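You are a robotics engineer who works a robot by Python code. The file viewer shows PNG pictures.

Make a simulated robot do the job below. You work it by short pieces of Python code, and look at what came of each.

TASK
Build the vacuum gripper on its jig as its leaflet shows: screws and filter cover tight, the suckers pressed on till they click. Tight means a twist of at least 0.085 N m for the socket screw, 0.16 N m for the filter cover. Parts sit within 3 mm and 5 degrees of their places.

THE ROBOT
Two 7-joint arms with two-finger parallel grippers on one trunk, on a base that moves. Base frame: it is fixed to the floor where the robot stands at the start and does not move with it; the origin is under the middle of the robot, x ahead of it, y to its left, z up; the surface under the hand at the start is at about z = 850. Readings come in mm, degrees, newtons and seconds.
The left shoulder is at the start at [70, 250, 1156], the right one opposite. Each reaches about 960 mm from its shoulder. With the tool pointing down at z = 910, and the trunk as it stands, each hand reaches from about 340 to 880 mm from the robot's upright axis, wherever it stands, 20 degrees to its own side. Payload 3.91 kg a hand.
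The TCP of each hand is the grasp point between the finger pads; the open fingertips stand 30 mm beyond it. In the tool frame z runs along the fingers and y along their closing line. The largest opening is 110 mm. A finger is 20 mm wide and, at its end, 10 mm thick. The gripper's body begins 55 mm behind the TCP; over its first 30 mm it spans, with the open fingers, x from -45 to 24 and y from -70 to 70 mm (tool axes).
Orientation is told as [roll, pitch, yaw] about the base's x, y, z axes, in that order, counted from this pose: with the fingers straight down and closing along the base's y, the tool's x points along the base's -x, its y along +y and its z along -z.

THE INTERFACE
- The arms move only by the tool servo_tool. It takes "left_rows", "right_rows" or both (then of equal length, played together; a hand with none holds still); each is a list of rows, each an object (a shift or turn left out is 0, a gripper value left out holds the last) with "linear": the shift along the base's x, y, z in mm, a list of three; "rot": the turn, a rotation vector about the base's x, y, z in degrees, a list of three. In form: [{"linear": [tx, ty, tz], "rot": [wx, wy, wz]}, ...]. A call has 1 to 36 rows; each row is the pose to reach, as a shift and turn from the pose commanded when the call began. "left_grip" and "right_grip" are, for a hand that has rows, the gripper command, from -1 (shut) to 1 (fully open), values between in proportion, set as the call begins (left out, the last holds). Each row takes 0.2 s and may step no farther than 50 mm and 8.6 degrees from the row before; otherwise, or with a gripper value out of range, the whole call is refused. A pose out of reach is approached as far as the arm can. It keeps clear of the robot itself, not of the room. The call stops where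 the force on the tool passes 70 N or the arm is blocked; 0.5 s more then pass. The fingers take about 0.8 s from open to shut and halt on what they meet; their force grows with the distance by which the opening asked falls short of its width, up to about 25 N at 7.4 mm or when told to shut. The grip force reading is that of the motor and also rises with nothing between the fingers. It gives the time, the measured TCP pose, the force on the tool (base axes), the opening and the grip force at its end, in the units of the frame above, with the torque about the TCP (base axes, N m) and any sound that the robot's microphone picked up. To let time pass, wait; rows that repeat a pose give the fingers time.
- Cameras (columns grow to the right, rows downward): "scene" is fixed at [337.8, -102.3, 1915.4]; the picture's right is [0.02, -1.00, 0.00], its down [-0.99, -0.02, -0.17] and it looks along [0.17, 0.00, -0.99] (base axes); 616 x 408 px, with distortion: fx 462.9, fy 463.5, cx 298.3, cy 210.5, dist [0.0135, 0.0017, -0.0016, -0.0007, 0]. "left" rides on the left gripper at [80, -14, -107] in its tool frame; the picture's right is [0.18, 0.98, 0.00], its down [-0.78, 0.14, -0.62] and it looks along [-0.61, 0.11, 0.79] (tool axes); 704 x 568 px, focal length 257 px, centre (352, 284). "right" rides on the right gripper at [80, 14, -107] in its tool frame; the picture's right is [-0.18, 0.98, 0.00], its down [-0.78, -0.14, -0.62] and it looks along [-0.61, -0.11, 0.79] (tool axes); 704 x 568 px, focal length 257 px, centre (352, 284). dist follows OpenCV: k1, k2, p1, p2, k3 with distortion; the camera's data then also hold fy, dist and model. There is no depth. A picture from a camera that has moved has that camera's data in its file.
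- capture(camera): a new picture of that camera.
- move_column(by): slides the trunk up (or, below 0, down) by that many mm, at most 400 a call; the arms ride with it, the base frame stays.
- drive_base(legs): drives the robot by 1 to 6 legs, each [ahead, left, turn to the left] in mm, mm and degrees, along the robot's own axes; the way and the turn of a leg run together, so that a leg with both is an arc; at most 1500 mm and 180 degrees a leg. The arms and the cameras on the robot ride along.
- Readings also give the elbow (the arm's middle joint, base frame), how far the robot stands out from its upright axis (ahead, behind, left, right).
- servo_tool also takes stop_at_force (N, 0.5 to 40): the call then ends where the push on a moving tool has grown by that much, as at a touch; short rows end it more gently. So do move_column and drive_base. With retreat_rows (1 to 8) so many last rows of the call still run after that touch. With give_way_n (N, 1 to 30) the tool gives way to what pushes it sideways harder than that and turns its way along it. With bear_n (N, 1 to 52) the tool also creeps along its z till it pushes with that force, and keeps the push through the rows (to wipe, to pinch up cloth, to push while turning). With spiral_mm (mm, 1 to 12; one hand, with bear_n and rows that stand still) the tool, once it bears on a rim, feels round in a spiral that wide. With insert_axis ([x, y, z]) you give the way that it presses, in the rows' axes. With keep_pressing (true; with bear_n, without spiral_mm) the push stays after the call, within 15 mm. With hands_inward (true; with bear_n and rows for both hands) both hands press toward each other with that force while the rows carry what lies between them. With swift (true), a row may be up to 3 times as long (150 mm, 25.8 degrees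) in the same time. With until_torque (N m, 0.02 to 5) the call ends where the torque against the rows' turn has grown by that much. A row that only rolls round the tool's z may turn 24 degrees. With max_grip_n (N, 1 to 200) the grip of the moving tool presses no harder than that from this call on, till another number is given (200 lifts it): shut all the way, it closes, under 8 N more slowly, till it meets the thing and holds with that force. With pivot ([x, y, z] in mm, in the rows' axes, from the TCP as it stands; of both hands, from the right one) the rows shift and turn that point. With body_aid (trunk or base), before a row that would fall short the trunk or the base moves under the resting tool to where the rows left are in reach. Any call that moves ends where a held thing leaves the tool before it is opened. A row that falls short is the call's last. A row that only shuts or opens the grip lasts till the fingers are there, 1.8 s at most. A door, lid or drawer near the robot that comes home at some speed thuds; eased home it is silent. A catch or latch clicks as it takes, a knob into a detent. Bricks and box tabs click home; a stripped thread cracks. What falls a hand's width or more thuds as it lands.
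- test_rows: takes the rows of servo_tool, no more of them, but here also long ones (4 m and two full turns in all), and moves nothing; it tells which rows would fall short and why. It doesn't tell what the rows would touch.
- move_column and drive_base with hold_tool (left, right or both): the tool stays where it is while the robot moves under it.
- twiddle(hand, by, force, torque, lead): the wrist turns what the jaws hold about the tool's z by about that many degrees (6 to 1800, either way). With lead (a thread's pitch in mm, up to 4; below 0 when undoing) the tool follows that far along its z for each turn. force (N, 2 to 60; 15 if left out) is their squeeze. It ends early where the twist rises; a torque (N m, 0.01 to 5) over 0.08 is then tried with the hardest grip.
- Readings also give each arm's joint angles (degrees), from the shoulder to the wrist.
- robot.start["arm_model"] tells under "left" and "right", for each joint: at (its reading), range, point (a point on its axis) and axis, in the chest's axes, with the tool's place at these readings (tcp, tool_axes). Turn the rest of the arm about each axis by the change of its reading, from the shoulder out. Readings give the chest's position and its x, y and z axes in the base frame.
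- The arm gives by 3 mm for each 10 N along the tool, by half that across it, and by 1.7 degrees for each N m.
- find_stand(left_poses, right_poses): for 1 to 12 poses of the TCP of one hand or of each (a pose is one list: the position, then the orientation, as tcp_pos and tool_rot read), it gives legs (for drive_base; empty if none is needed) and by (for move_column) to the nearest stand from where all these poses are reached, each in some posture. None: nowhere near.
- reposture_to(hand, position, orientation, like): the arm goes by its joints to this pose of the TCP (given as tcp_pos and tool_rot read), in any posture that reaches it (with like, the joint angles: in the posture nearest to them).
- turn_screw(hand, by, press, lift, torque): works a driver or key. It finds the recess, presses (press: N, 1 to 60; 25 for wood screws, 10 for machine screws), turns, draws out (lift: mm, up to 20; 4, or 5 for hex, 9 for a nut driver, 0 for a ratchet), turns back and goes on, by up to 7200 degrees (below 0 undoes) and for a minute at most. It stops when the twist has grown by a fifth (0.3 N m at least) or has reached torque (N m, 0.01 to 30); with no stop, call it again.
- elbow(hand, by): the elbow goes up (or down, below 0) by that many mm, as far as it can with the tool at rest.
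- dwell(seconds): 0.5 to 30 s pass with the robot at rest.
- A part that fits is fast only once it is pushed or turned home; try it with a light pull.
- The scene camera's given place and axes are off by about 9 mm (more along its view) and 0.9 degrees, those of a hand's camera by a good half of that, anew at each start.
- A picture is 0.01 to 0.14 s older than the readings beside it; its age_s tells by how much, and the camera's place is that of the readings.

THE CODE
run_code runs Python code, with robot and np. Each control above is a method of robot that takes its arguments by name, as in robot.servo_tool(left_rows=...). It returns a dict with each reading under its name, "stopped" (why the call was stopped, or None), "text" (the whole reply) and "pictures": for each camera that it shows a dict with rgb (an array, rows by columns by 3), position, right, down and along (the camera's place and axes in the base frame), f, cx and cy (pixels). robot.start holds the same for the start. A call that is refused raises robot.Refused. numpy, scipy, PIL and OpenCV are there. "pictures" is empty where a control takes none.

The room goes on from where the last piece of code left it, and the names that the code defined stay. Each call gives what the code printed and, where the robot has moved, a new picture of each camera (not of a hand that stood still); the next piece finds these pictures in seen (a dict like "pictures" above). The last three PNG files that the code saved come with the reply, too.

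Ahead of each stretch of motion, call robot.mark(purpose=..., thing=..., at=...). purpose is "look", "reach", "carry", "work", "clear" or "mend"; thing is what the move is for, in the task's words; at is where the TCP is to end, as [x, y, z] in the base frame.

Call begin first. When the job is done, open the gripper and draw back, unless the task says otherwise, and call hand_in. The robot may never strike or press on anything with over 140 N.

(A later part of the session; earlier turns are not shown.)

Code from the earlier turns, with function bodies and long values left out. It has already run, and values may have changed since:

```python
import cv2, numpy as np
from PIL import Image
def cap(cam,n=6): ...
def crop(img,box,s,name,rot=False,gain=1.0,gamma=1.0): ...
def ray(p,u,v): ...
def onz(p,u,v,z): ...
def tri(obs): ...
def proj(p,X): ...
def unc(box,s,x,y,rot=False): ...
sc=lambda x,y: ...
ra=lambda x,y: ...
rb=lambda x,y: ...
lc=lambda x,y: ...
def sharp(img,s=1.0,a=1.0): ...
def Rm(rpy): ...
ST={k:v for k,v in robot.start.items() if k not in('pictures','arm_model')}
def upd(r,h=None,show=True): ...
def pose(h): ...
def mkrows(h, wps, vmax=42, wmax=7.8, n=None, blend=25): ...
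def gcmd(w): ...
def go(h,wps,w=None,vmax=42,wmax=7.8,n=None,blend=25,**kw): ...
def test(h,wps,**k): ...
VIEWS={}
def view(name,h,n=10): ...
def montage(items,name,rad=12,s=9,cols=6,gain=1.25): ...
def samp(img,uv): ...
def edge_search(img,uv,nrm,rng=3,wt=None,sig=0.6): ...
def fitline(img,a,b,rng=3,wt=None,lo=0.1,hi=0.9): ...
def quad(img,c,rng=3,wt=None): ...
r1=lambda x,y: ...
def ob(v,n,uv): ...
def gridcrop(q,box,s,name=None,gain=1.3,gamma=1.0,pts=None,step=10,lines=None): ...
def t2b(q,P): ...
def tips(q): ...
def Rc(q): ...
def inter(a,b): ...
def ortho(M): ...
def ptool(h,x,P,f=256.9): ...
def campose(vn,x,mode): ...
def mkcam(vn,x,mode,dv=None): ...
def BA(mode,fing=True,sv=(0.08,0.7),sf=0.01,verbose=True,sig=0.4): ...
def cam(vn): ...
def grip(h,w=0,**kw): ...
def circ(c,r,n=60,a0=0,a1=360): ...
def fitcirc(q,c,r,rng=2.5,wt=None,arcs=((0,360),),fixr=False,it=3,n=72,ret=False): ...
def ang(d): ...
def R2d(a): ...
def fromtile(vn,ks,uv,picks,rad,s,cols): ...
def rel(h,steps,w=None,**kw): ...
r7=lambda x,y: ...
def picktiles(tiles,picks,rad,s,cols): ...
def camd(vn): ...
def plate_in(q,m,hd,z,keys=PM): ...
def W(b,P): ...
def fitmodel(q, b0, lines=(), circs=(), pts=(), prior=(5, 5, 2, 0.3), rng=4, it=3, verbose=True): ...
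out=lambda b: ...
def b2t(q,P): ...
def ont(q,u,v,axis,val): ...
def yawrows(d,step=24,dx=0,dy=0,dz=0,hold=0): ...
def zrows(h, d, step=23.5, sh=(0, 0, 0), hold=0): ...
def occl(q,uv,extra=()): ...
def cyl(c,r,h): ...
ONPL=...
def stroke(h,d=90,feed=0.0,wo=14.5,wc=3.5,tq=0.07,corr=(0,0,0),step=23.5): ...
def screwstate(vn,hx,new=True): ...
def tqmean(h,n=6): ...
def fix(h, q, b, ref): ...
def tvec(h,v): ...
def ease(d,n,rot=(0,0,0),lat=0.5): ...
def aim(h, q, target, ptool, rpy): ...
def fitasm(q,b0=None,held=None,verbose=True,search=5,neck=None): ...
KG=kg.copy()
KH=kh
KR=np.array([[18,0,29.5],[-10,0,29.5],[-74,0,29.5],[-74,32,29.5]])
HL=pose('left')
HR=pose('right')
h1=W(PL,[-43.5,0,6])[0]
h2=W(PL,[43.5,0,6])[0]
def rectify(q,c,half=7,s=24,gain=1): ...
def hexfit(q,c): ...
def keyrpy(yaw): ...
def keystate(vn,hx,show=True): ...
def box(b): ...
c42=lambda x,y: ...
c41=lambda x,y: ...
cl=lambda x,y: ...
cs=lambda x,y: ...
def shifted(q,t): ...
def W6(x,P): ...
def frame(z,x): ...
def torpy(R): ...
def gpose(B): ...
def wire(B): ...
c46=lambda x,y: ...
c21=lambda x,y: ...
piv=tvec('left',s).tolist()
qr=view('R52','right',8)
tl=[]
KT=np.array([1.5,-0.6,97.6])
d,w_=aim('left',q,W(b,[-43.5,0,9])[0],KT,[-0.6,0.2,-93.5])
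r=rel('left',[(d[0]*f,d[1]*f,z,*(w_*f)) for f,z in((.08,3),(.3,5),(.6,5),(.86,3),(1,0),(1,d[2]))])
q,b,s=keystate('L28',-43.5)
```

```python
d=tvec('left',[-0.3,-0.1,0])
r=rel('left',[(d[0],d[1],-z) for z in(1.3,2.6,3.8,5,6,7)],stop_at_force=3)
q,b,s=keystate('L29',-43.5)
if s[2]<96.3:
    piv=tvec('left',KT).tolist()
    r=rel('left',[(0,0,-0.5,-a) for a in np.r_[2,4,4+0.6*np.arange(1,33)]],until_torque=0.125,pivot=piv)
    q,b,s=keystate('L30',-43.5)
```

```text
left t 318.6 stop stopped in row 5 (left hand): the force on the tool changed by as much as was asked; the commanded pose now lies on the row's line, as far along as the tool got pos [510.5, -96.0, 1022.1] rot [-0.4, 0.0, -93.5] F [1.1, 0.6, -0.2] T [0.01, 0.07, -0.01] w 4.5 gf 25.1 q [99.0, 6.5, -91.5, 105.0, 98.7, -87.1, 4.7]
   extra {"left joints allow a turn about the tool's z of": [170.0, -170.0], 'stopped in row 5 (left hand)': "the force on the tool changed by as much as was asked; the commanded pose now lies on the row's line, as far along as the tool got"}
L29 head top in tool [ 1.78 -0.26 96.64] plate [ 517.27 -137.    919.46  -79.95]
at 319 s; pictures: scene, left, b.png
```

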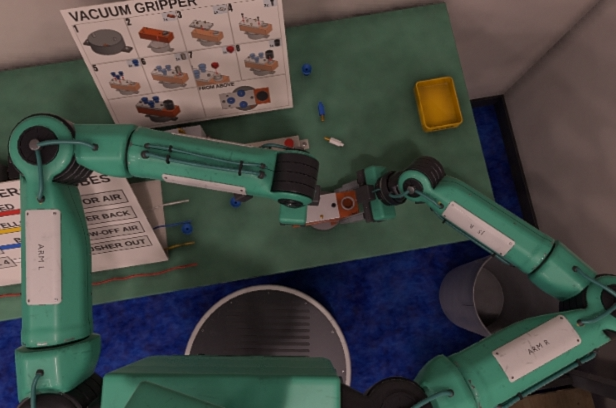

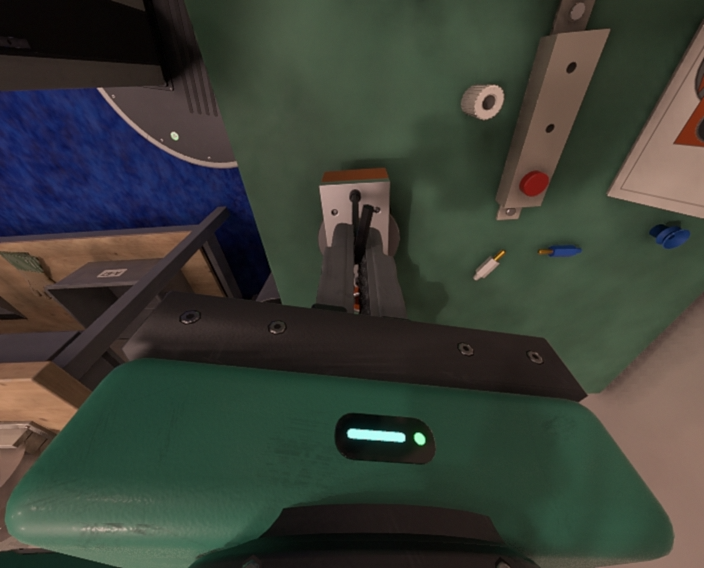

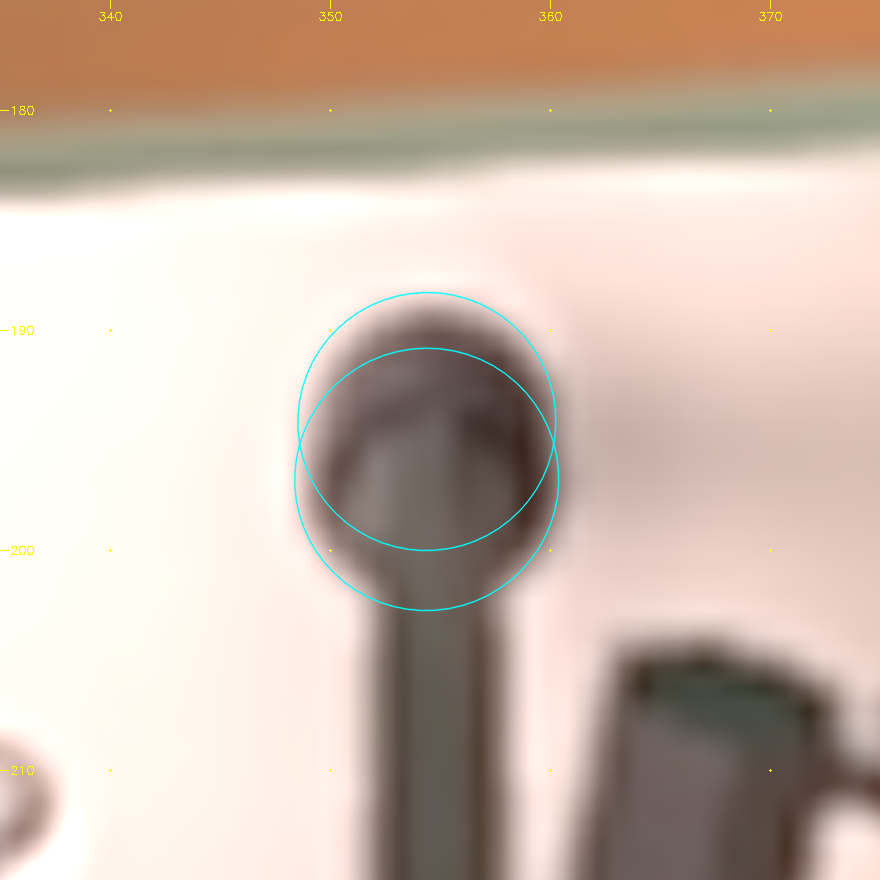

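```python
piv=tvec('left',KT).tolist()
r=rel('left',[(0,0,0,0)]*2+[(0,0,0,-2.0*i) for i in range(1,35)],bear_n=4,until_torque=0.05,pivot=piv);print(r['left_elbow'])
q,b,s=keystate('L30',-43.5)
if r['stopped'] and s[2]<96.0:
    r=rel('left',[(0,0,-0.3,-0.5*i) for i in range(1,37)],until_torque=0.11,pivot=piv)
    q,b,s=keystate('L31',-43.5)
```

```text
left t 321.2 stop stopped in row 11 (left hand): the torque grew by the amount asked; the commanded pose is now the measured one pos [510.6, -95.4, 1017.9] rot [-0.7, 0.1, -108.0] F [-0.7, 1.1, -1.0] T [-0.01, 0.05, 0.05] w 4.5 gf 24.8 q [97.8, 6.3, -90.8, 104.8, 98.0, -88.2, -9.7]
   extra {"left joints allow a turn about the tool's z of": [160.0, -210.0], 'stopped in row 11 (left hand)': 'the torque grew by the amount asked; the commanded pose is now the measured one'}
[542.6, 273.9, 1219.7]
L30 head top in tool [ 1.75 -0.58 94.  ] plate [ 517.1  -135.89  917.92  -80.  ]
left t 324.0 stop stopped in row 7 (left hand): the torque grew by the amount asked; the commanded pose is now the measured one pos [510.7, -95.4, 1017.9] rot [-0.9, 0.1, -110.2] F [-0.5, 0.9, -0.4] T [-0.01, -0.02, 0.08] w 4.5 gf 24.7 q [97.7, 6.3, -90.7, 104.8, 97.9, -88.4, -12.0]
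   extra {"left joints allow a turn about the tool's z of": [160.0, -220.0], 'stopped in row 7 (left hand)': 'the torque grew by the amount asked; the commanded pose is now the measured one'}
L31 head top in tool [ 1.61 -0.51 93.98] plate [ 517.01 -135.88  917.95  -79.99]
at 324 s; pictures: scene, left, b.png
```

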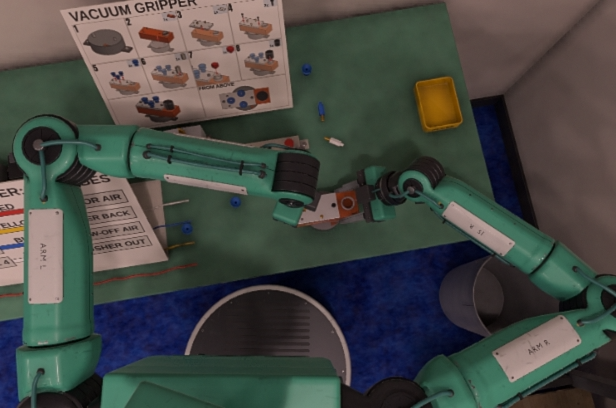

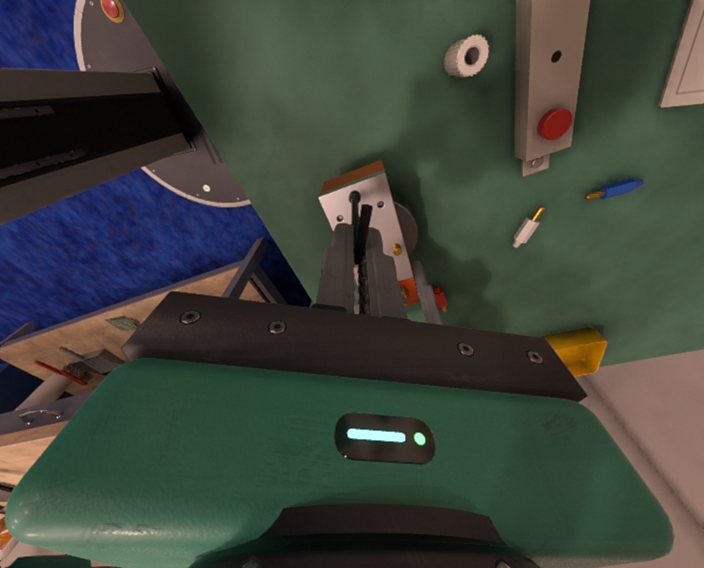

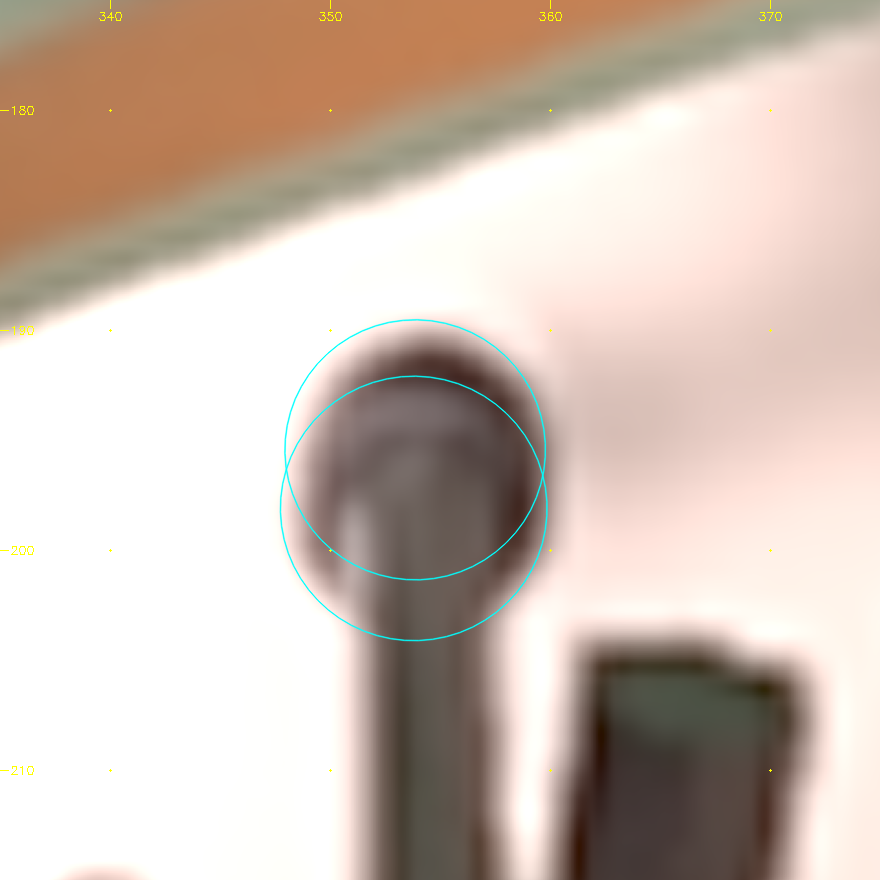

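```python
robot.mark(purpose='clear',thing='hex key',at=[h1[0],h1[1],1030])
r=rel('left',[(0,0,0,3),(0,0,0,6)],pivot=piv)
r=rel('left',[(0,0,z) for z in(1,2.3,3.8,5.5,7.5,10)],stop_at_force=2.2)
q,b,s=keystate('L32',-43.5)
qr=view('R53','right',8);gridcrop(qr,(335,280,405,330),14,'a.png',gain=1.6,gamma=.7)
```

```text
left t 325.0 stop None pos [510.5, -95.7, 1017.9] rot [-0.6, 0.2, -104.2] F [-0.8, 1.0, 1.7] T [0.05, 0.03, -0.02] w 4.5 gf 25.4 q [97.9, 6.2, -90.8, 104.8, 97.9, -88.3, -5.9]
   extra {"left joints allow a turn about the tool's z of": [160.0, -180.0]}
left t 326.5 stop None pos [511.2, -95.7, 1029.9] rot [-0.5, 0.0, -104.2] F [-0.1, 0.5, -0.3] T [-0.02, -0.02, 0.01] w 4.5 gf 24.8 q [98.5, 6.5, -89.9, 104.7, 98.7, -88.9, -6.0]
   extra {"left joints allow a turn about the tool's z of": [160.0, -210.0]}
L32 head top in tool [  1.15  -1.19 104.34] plate [ 517.01 -136.91  919.58  -80.  ]
at 327 s; pictures: scene, left, b.png, a.png
```

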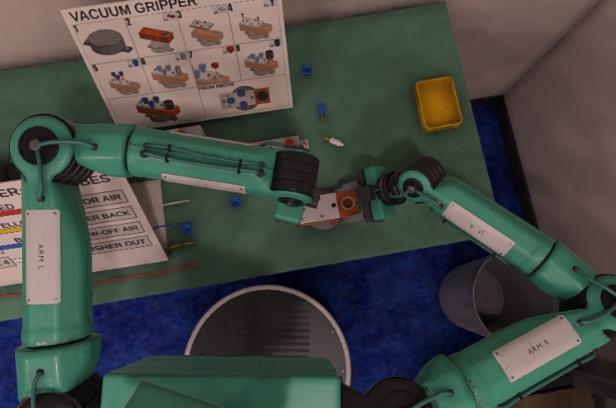

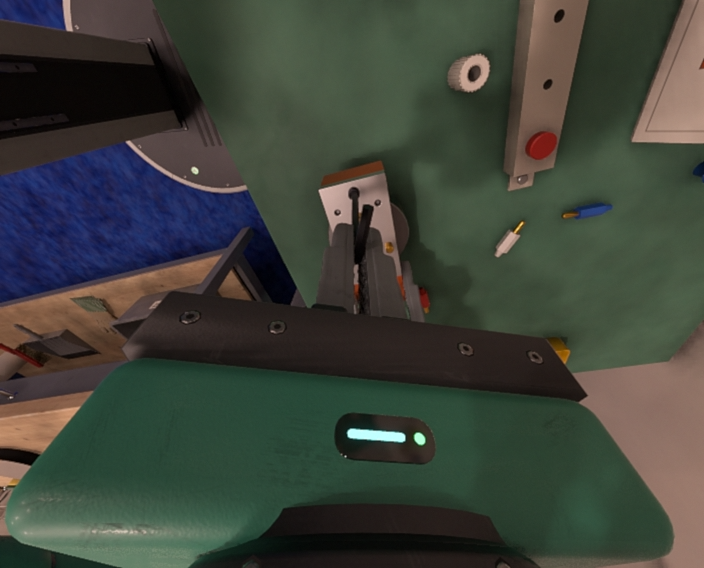

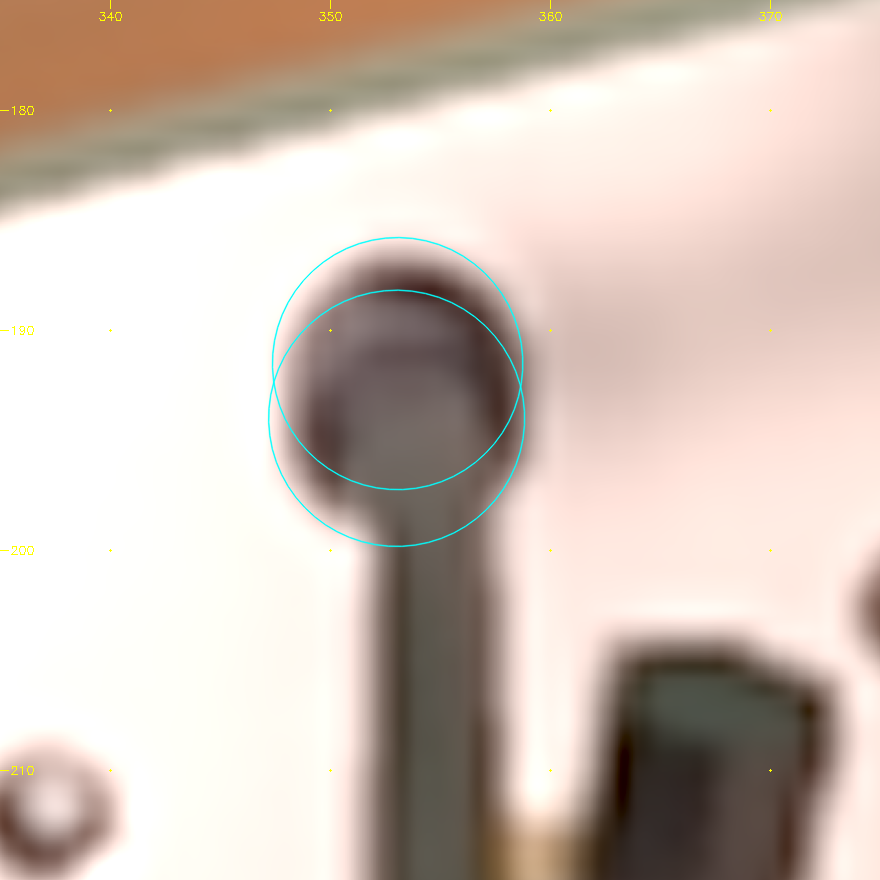

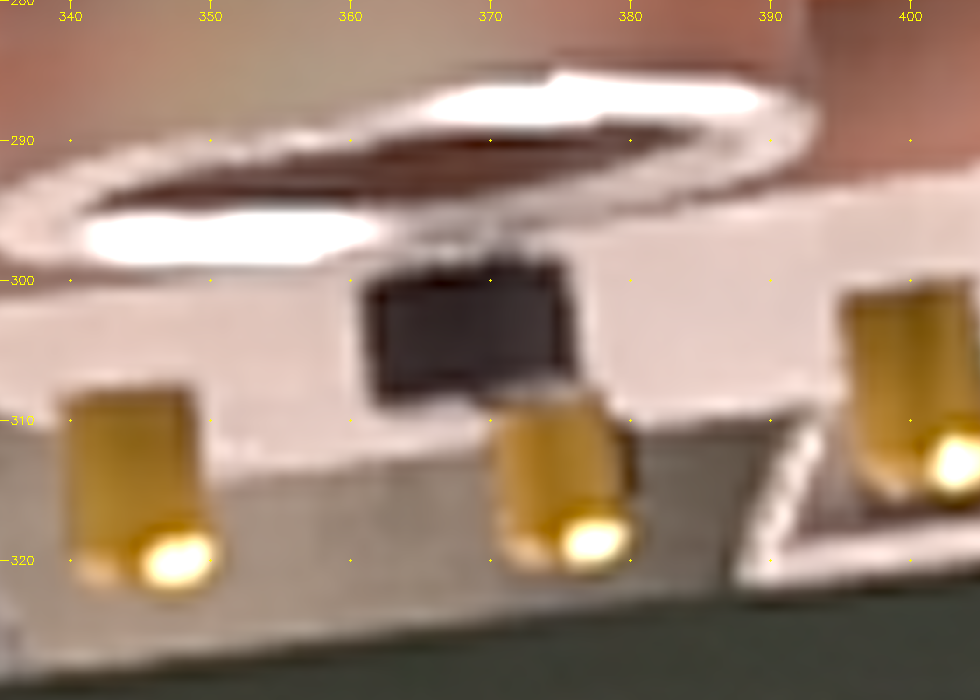

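```python
ONPL.pop('rf1');ONPL.pop('rf2')
robot.mark(purpose='clear',thing='gripper body',at=(pose('right')[0]-tvec('right',[0,0,60])).round(1).tolist())
d=tvec('right',[0,0,-60])
rr=[{'linear':(d*f).tolist()} for f in(0,0.05,0.25,0.55,0.85,1)];rl_=[{'linear':[0,0,22*f],'rot':[0,0,25*f]} for f in(.1,.28,.5,.72,.9,1)]
r=upd(robot.servo_tool(right_rows=rr,left_rows=rl_,right_grip=gcmd(72)))
pL,eL=HL;pR,eR=HR;eR=eR.copy();eR[2]-=360
pre=pR-Rm(eR)@[0,0,22]-Rm(eR)@[3,0,0]
robot.mark(purpose='carry',thing='hex key',at=pL.tolist())
rl_=mkrows('left',[([560,-85,1055],[-15,0,-5]),(pL,eL)],wmax=8.1,blend=14)
rr=mkrows('right',[(pre-Rm(eR)@[0,0,50],eR),(pre,eR)],n=len(rl_)+1,vmax=25,blend=14);rl_=rl_+[rl_[-1]];print(len(rr),robot.test_rows(right_rows=rr,left_rows=rl_)['text'])
r=upd(robot.servo_tool(right_rows=rr,left_rows=rl_,right_grip=gcmd(22)));print(r['left_elbow'])
q=view('L33','left',10);q=cam('L33');qr=view('R54','right',10);qr=cam('R54')
K=t2b(q,[[1.5,-0.4,96.5],[0,0,3.5]]);print(b2t(qr,K))
gridcrop(q,(290,160,410,290),7,'b.png',gain=1.6,gamma=.7,pts=proj(q,t2b(qr,[[-9.65,s_*y,30] for s_ in(-1,1) for y in(qr['w']/2,qr['w']/2+10)])))
gridcrop(qr,(300,170,420,330),6,'a.png',gain=2,gamma=.7,lines=[proj(qr,K)])
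```

```text
left t 328.2 stop None pos [510.6, -95.5, 1049.9] rot [-0.7, 0.4, -79.3] F [-0.3, 0.5, -0.5] T [0.0, 0.01, 0.02] w 4.5 gf 24.8 q [101.4, 6.5, -89.6, 104.1, 102.0, -89.0, 18.2]
right t 328.2 stop None pos [536.8, -254.4, 955.8] rot [0.2, -41.1, 100.0] F [0.1, -0.1, 0.9] T [-0.01, -0.01, 0.01] w 72.1 gf 0.0 q [77.0, 72.1, -85.3, 117.8, -60.7, 63.4, 115.4]
   extra {"left joints allow a turn about the tool's z of": [190.0, -190.0], "right joints allow a turn about the tool's z of": [60.0, -290.0]}
20 every row is in reach
left t 332.6 stop None pos [602.1, -92.3, 1040.6] rot [-45.3, 0.1, 40.3] F [0.2, 0.2, 0.1] T [0.0, 0.03, 0.02] w 4.5 gf 24.8 q [95.2, 22.0, -93.7, 117.2, 56.4, -56.8, 147.7]
right t 332.6 stop None pos [659.7, -158.8, 1019.3] rot [-0.1, -44.9, 129.6] F [0.7, 0.4, -0.5] T [0.0, -0.02, 0.01] w 22.3 gf 0.0 q [83.8, 41.2, -82.0, 84.8, -50.3, 89.8, 94.7]
   extra {"left joints allow a turn about the tool's z of": [360.0, -80.0], "right joints allow a turn about the tool's z of": [110.0, -270.0]}
[522.9, 383.9, 1203.3]
[[ 19.17   2.85  46.24]
 [-73.84   2.05  46.98]]
at 333 s; pictures: scene, right, left, b.png, a.png
```

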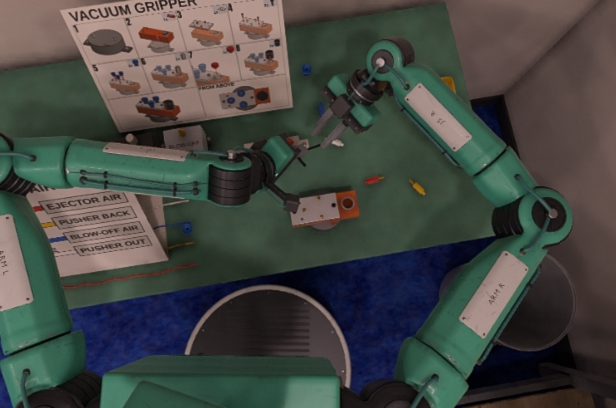

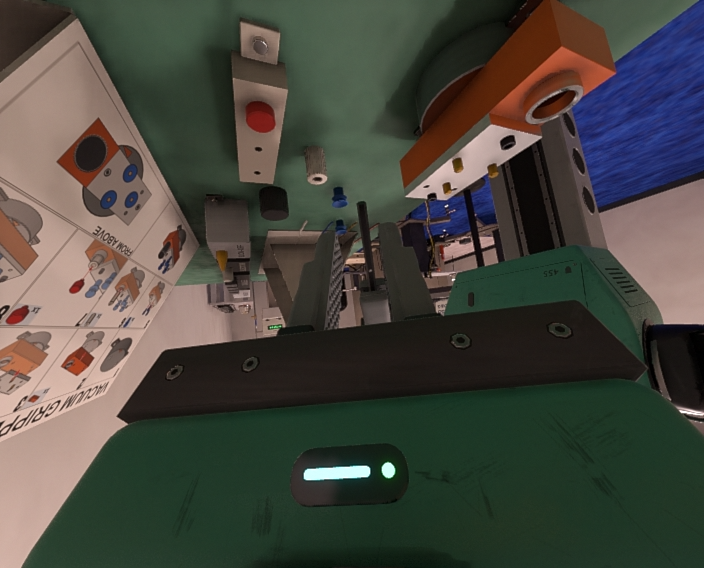

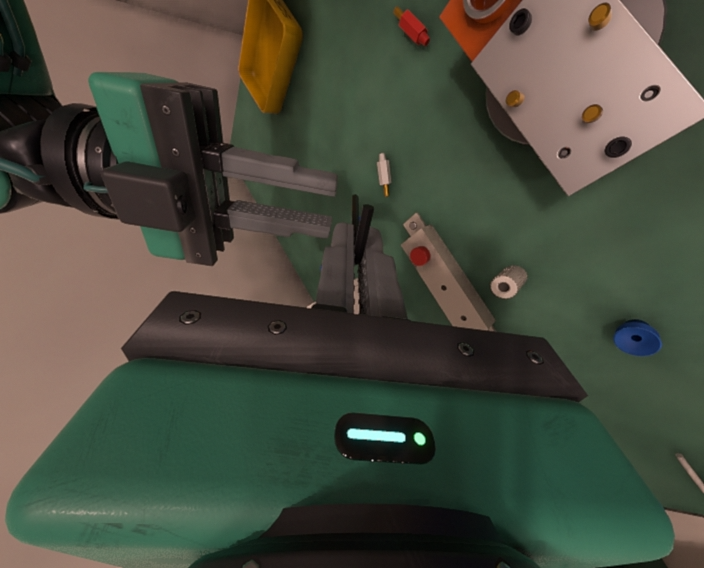

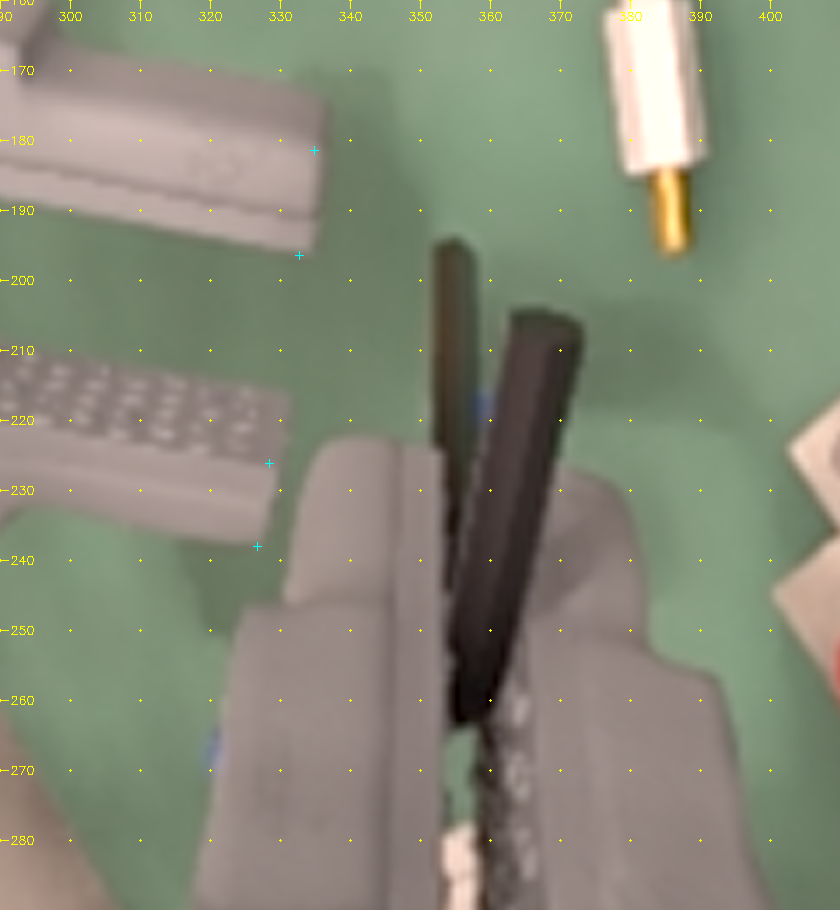

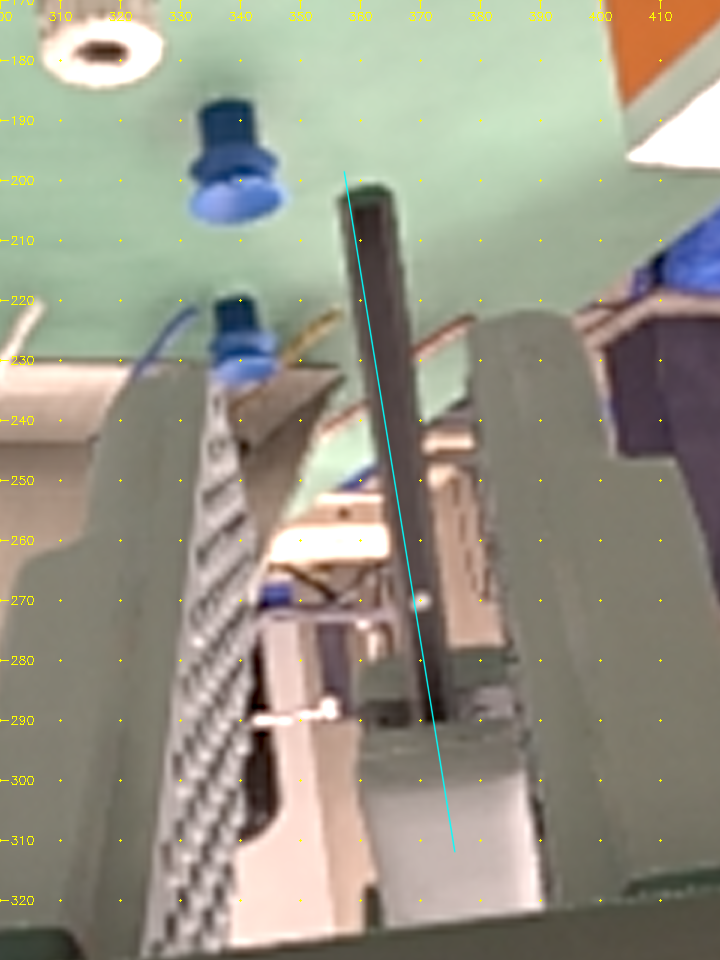

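```python
A=ont(qr,360.7,202.3,2,48);Bq=ont(qr,372.0,289,2,48);print(A,Bq)
sl=(A[1]-Bq[1])/(A[0]-Bq[0]);x0=A[0]-18;y0=A[1]-18*sl
robot.mark(purpose='reach',thing='hex key',at=(pose('right')[0]+tvec('right',[x0,y0,18.7])).round(1).tolist())
r=rel('right',ease(tvec('right',[x0,y0,18.7]),4,tvec('right',[0,0,np.degrees(sl)])))
q=view('L34','left',8);q=cam('L34');qr=view('R55','right',8);qr=cam('R55')
Image.fromarray(np.hstack([gridcrop(cam(v),(320,170,400,270),8,gain=1.6,gamma=.7) for v in('L4','L34')])).save('b.png')
gridcrop(qr,(300,170,420,330),6,'a.png',gain=2,gamma=.7,lines=[proj(qr,t2b(qr,KR))])
```

```text
[15.93  4.36 48.  ] [-50.65   2.19  48.  ]
right t 333.7 stop None pos [649.3, -149.5, 1007.2] rot [1.7, -44.9, 127.1] F [-0.7, 0.3, 0.4] T [0.01, 0.02, 0.01] w 22.3 gf 0.0 q [83.0, 41.7, -82.6, 87.6, -50.8, 87.4, 97.5]
   extra {"right joints allow a turn about the tool's z of": [110.0, -280.0]}
at 334 s; pictures: scene, right, b.png, a.png
```

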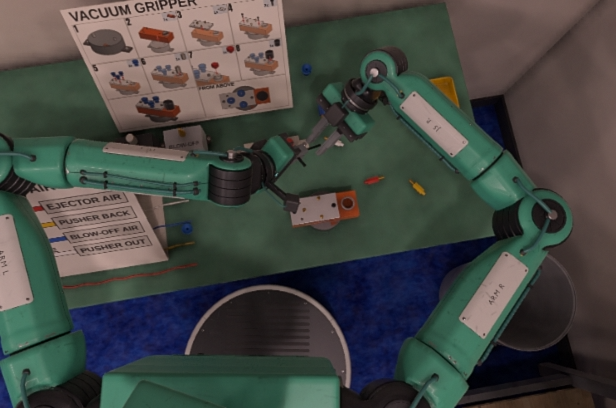

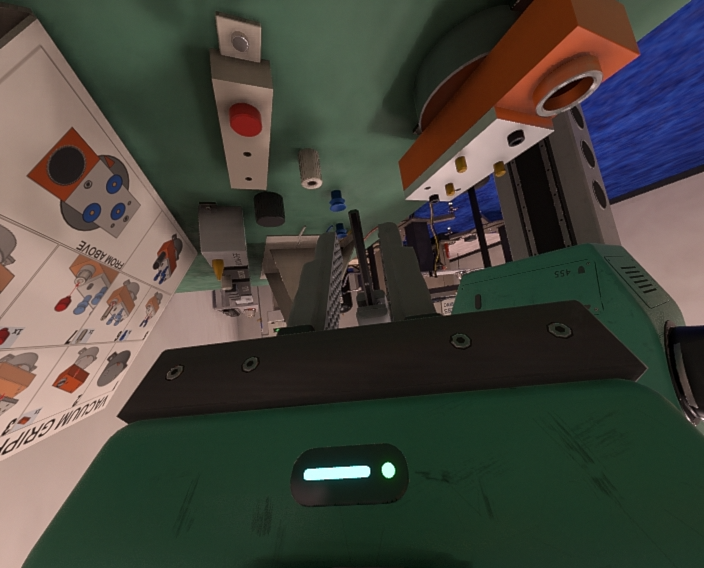

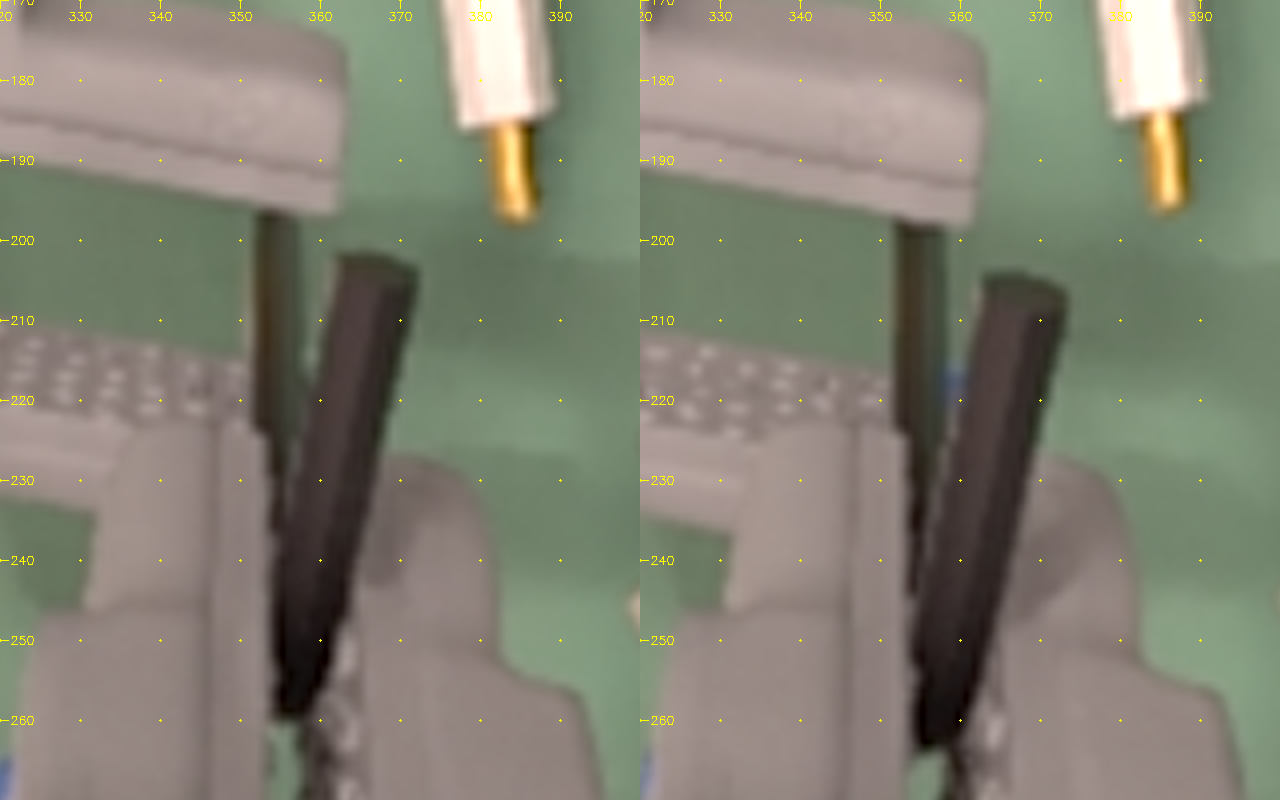

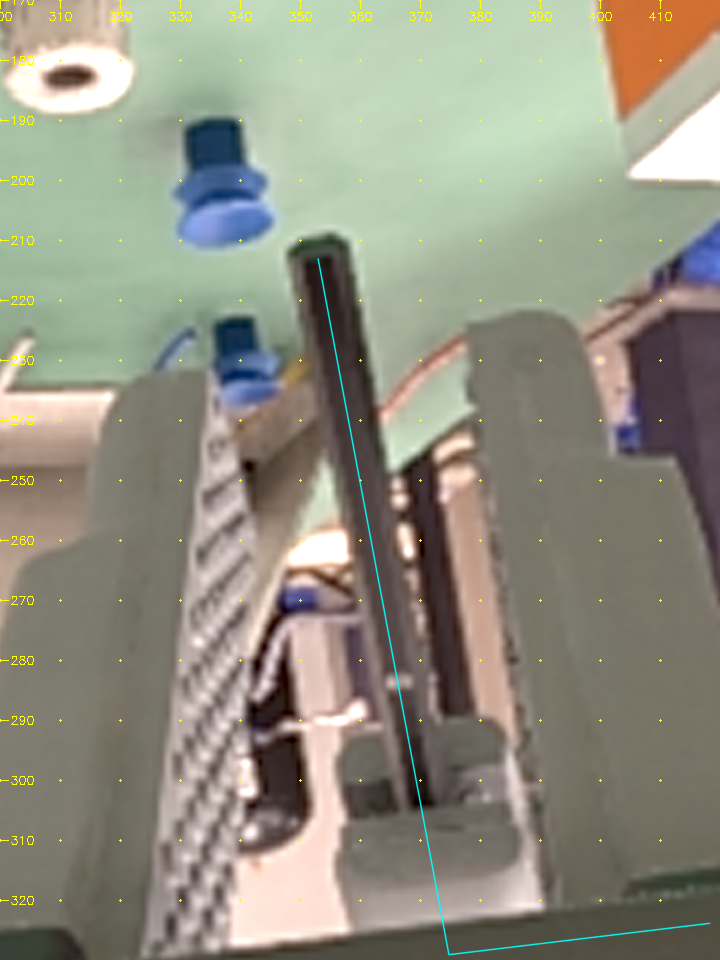

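```python
r=grip('right',0)
if 3.5<ST['right_grip_width']<6.5:
    robot.mark(purpose='clear',thing='hex key',at=[640,230,1230])
    r=grip('left',30)
    p,e=pose('left');rl_=mkrows('left',[(p-Rm(e)@[0,0,60],None),([640,230,1230],None)],vmax=32,blend=20)
    robot.mark(purpose='carry',thing='hex key',at=[KG[0],KG[1],880.5])
    p,e=pose('right');e[2]-=360
    rr=[{'linear':[0,0,0]}]*3+mkrows('right',[(p+[4,-6,-1],e+[0,2,4]),([KG[0],KG[1],915],[0,0,KH-2]),([KG[0],KG[1],890],[0,0,KH])],vmax=30,wmax=8,blend=12)
    rl_=mkrows('left',[(pose('left')[0]-Rm(pose('left')[1])@[0,0,60],None),([640,230,1230],None)],vmax=32,blend=20);rl_+=[rl_[-1]]*(len(rr)-len(rl_))
    print(len(rr),robot.test_rows(right_rows=rr,left_rows=rl_)['text'])
    r=upd(robot.servo_tool(right_rows=rr,left_rows=rl_));print(r['left_elbow'])
    q=view('R56','right',6);q=cam('R56');gridcrop(q,(300,170,420,330),6,'a.png',gain=1.5,gamma=.7,lines=[proj(q,t2b(q,KR))])
```

```text
right t 334.3 stop None pos [648.7, -149.6, 1006.4] rot [1.7, -45.1, 127.2] F [-0.3, 1.0, 0.2] T [0.02, -0.05, 0.03] w 4.6 gf 25.3 q [82.9, 41.7, -82.6, 87.5, -50.7, 87.5, 97.4]
   extra {'left_mean force': [-0.05, -0.08, -0.43], 'right_mean force': [-0.13, -0.39, 0.19], "right joints allow a turn about the tool's z of": [110.0, -280.0]}
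left t 334.9 stop None pos [602.8, -92.4, 1040.6] rot [-45.4, -0.2, 40.2] F [-0.3, -0.1, -0.1] T [-0.02, 0.01, -0.01] w 29.6 gf 0.1 q [95.2, 22.1, -93.8, 117.5, 55.9, -57.0, 147.9]
   extra {'left_mean force': [-0.19, -0.08, 0.07], 'right_mean force': [0.14, -0.35, 0.04], "left joints allow a turn about the tool's z of": [360.0, -80.0]}
21 every row is in reach
left t 340.3 stop None pos [638.9, 229.7, 1228.8] rot [-45.4, -0.2, 40.2] F [0.4, -0.3, 0.6] T [-0.01, 0.0, -0.01] w 29.6 gf 0.1 q [108.7, 64.0, -80.7, 113.8, 105.5, -64.6, 94.0]
right t 340.3 stop None pos [727.9, -285.0, 891.6] rot [0.0, 0.1, -123.4] F [0.1, -0.3, 0.1] T [0.06, 0.0, -0.02] w 4.6 gf 24.4 q [83.4, 45.0, -92.3, 87.3, -94.5, 82.6, -14.1]
   extra {"left joints allow a turn about the tool's z of": [260.0, -80.0], "right joints allow a turn about the tool's z of": [180.0, -150.0]}
[324.6, 603.6, 1231.8]
at 340 s; pictures: scene, right, left, a.png
```

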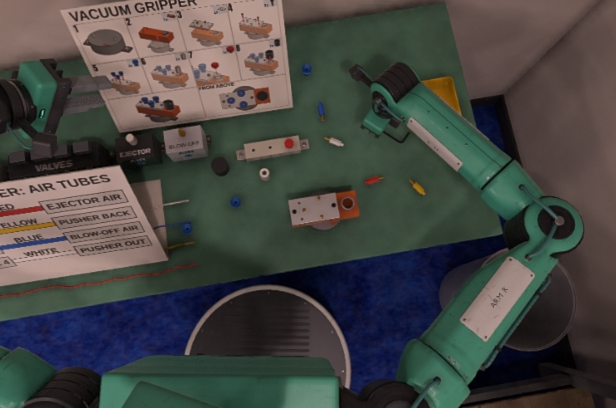

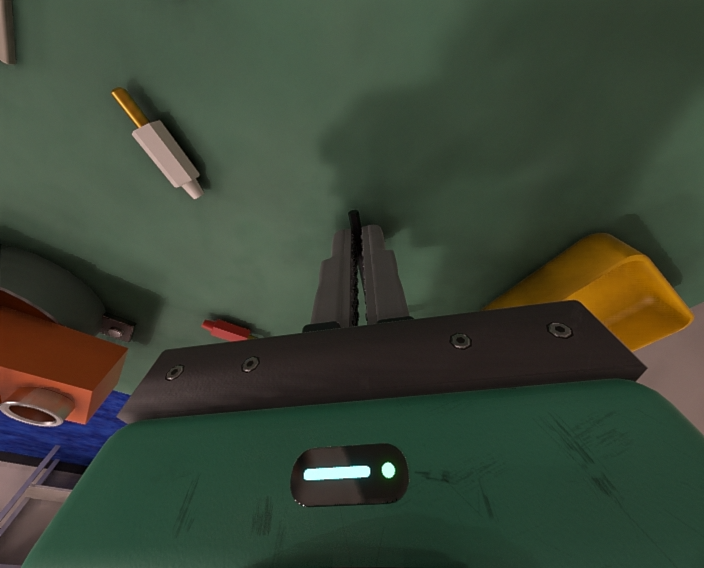

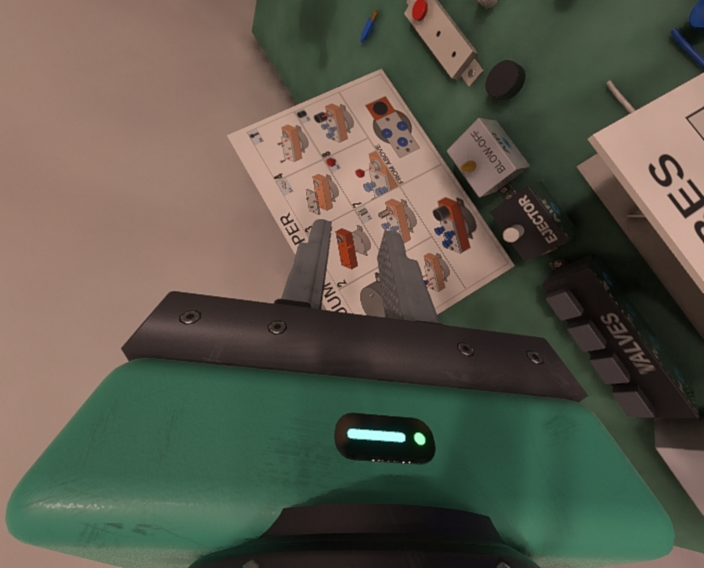

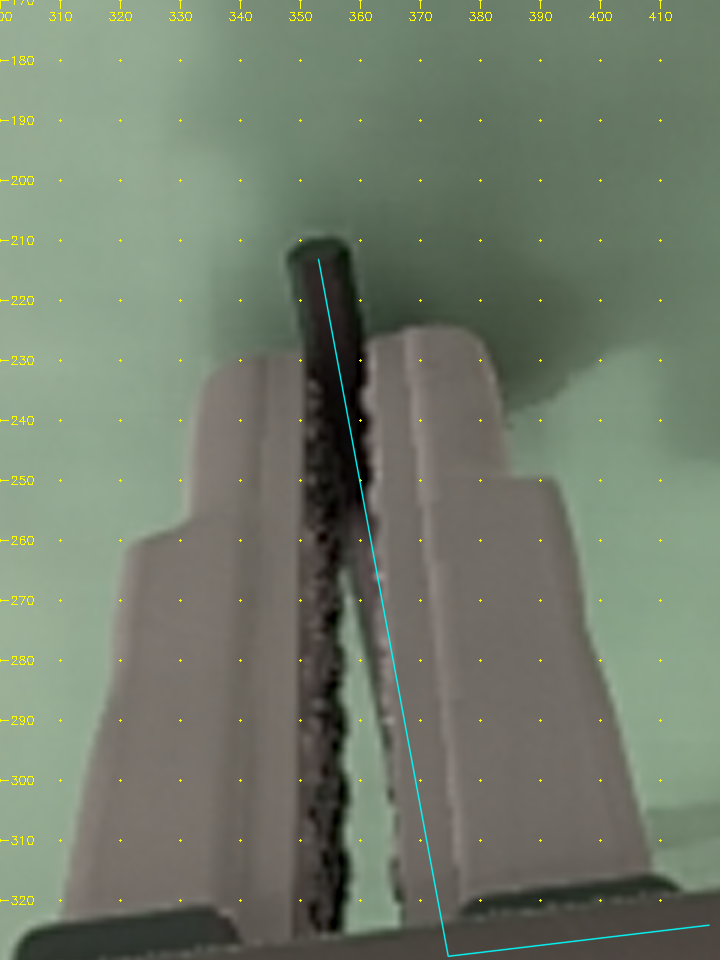

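```python
import inspect
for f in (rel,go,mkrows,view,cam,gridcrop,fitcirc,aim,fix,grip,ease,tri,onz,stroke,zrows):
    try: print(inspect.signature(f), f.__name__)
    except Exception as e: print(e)
print(pose('right'))
robot.mark(purpose='carry',thing='hex key',at=[728,-285,880])
r=rel('right',[(0,0,-4),(0,0,-7),(0,0,-9),(0,0,-10.5),(0,0,-11.5)],stop_at_force=3)
print(r['text'] if isinstance(r,dict) else r)
```

```text
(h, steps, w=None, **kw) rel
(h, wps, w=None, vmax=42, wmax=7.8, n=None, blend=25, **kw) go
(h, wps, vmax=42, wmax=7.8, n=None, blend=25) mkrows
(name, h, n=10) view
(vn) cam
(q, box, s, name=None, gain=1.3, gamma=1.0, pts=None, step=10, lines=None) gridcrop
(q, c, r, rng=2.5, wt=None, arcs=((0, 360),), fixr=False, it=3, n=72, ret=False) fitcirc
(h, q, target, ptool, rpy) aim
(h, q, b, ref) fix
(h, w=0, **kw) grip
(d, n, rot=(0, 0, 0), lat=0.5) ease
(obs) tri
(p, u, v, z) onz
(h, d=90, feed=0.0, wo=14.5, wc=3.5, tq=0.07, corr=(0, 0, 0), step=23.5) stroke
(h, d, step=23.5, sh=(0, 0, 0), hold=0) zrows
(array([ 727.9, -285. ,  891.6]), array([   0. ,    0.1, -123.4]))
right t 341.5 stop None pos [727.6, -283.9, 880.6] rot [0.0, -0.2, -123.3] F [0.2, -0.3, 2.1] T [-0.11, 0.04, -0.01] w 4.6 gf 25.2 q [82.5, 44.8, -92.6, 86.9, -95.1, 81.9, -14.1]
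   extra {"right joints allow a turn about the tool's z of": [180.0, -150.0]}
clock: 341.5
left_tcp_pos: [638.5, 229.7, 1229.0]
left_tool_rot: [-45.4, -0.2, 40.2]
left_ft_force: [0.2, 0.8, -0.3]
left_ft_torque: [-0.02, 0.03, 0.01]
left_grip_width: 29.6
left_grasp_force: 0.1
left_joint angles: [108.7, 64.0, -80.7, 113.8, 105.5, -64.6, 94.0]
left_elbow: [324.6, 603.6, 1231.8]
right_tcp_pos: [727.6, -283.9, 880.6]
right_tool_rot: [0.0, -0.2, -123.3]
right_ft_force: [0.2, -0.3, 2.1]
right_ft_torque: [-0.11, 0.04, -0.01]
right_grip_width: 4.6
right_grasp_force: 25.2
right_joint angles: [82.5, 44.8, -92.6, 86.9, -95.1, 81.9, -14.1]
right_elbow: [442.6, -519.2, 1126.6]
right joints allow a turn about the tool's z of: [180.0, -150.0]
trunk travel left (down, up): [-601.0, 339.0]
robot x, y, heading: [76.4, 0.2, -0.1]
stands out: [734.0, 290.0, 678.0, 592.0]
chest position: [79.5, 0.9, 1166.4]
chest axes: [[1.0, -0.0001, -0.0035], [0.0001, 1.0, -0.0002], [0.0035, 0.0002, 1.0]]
at 342 s; pictures: scene, right
```

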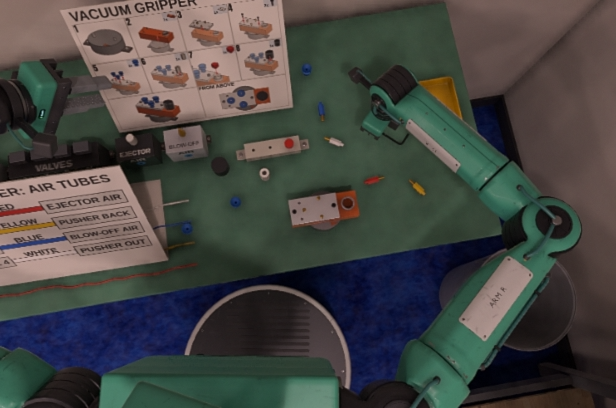

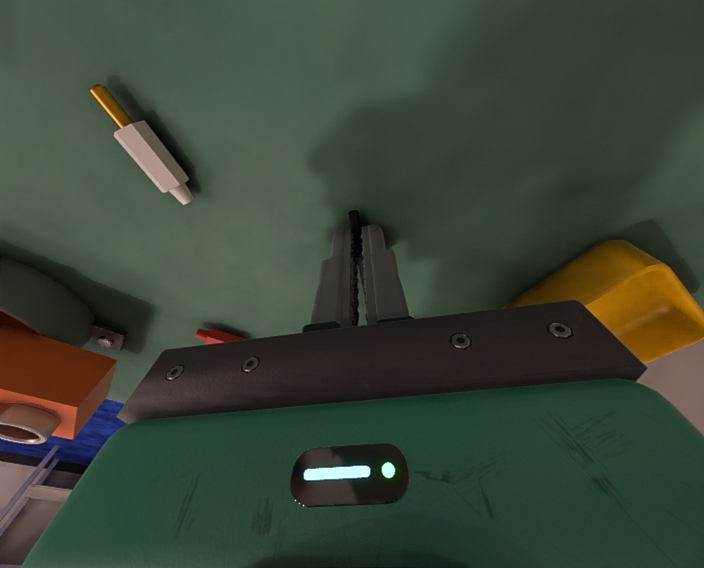

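```python
robot.mark(purpose='clear',thing='hex key',at=[728,-285,950])
r=rel('right',[(0,0,0.5),(0,0,0.5),(0,0,1),(0,0,8),(0,0,30),(0,0,55),(0,0,70)],w=22)
view('S20','scene',6); view('R70','right',6)
print(list(VIEWS.keys()))
for n in ['R9','R14','R28','R55']:
    q=cam(n); print(n,np.round(q['position'],0),np.round(proj(q,[880,-122,870]),0))
from PIL import Image
Image.fromarray(np.clip(VIEWS['R55']['rgb'],0,255).astype(np.uint8)).save('a.png')
gridcrop(cam('S20'),(240,0,440,150),5,'b.png')
```

```text
right t 343.8 stop None pos [728.3, -286.1, 950.0] rot [0.3, 0.0, -123.3] F [0.2, 0.1, -0.1] T [0.0, 0.0, 0.0] w 21.4 gf 0.1 q [87.5, 45.8, -89.9, 88.8, -92.2, 87.9, -13.7]
   extra {"right joints allow a turn about the tool's z of": [180.0, -150.0]}
['S0', 'R0', 'L0', 'R1', 'S1', 'R2', 'R3', 'R4', 'R5', 'R6', 'R7', 'R8', 'L1', 'S2', 'R9', 'R10', 'R11', 'R12', 'R13', 'R14', 'R15', 'R16', 'R17', 'R18', 'R19', 'R20', 'R21', 'R22', 'R23', 'R24', 'Rs', 'R25', 'R26', 'R27', 'R28', 'R29', 'R30', 'R31', 'R32', 'R33', 'R34', 'R35', 'R36', 'L2', 'R37', 'L3', 'R38', 'L4', 'L5', 'R39', 'L6', 'L7', 'L8', 'R40', 'L9', 'L10', 'L11', 'R41', 'L12', 'L13', 'L14', 'L15', 'S3', 'R42', 'L16', 'L17', 'R43', 'L18', 'L19', 'R44', 'L20', 'R45', 'R46', 'R47', 'L21', 'R48', 'L22', 'R49', 'L23', 'R50', 'L24', 'L25', 'R51', 'L26', 'L27', 'R52', 'L28', 'L29', 'L30', 'L31', 'L32', 'R53', 'L33', 'R54', 'L34', 'R55', 'R56', 'S20', 'R70']
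R9 [ 932. -208. 1009.] [[108.  46.]]
R14 [ 667.   36. 1022.] [[606. 320.]]
R28 [ 659.   78. 1013.] [[592. 357.]]
R55 [ 717. -250. 1027.] [[-992. -437.]]
at 344 s; pictures: scene, right, a.png, b.png
```

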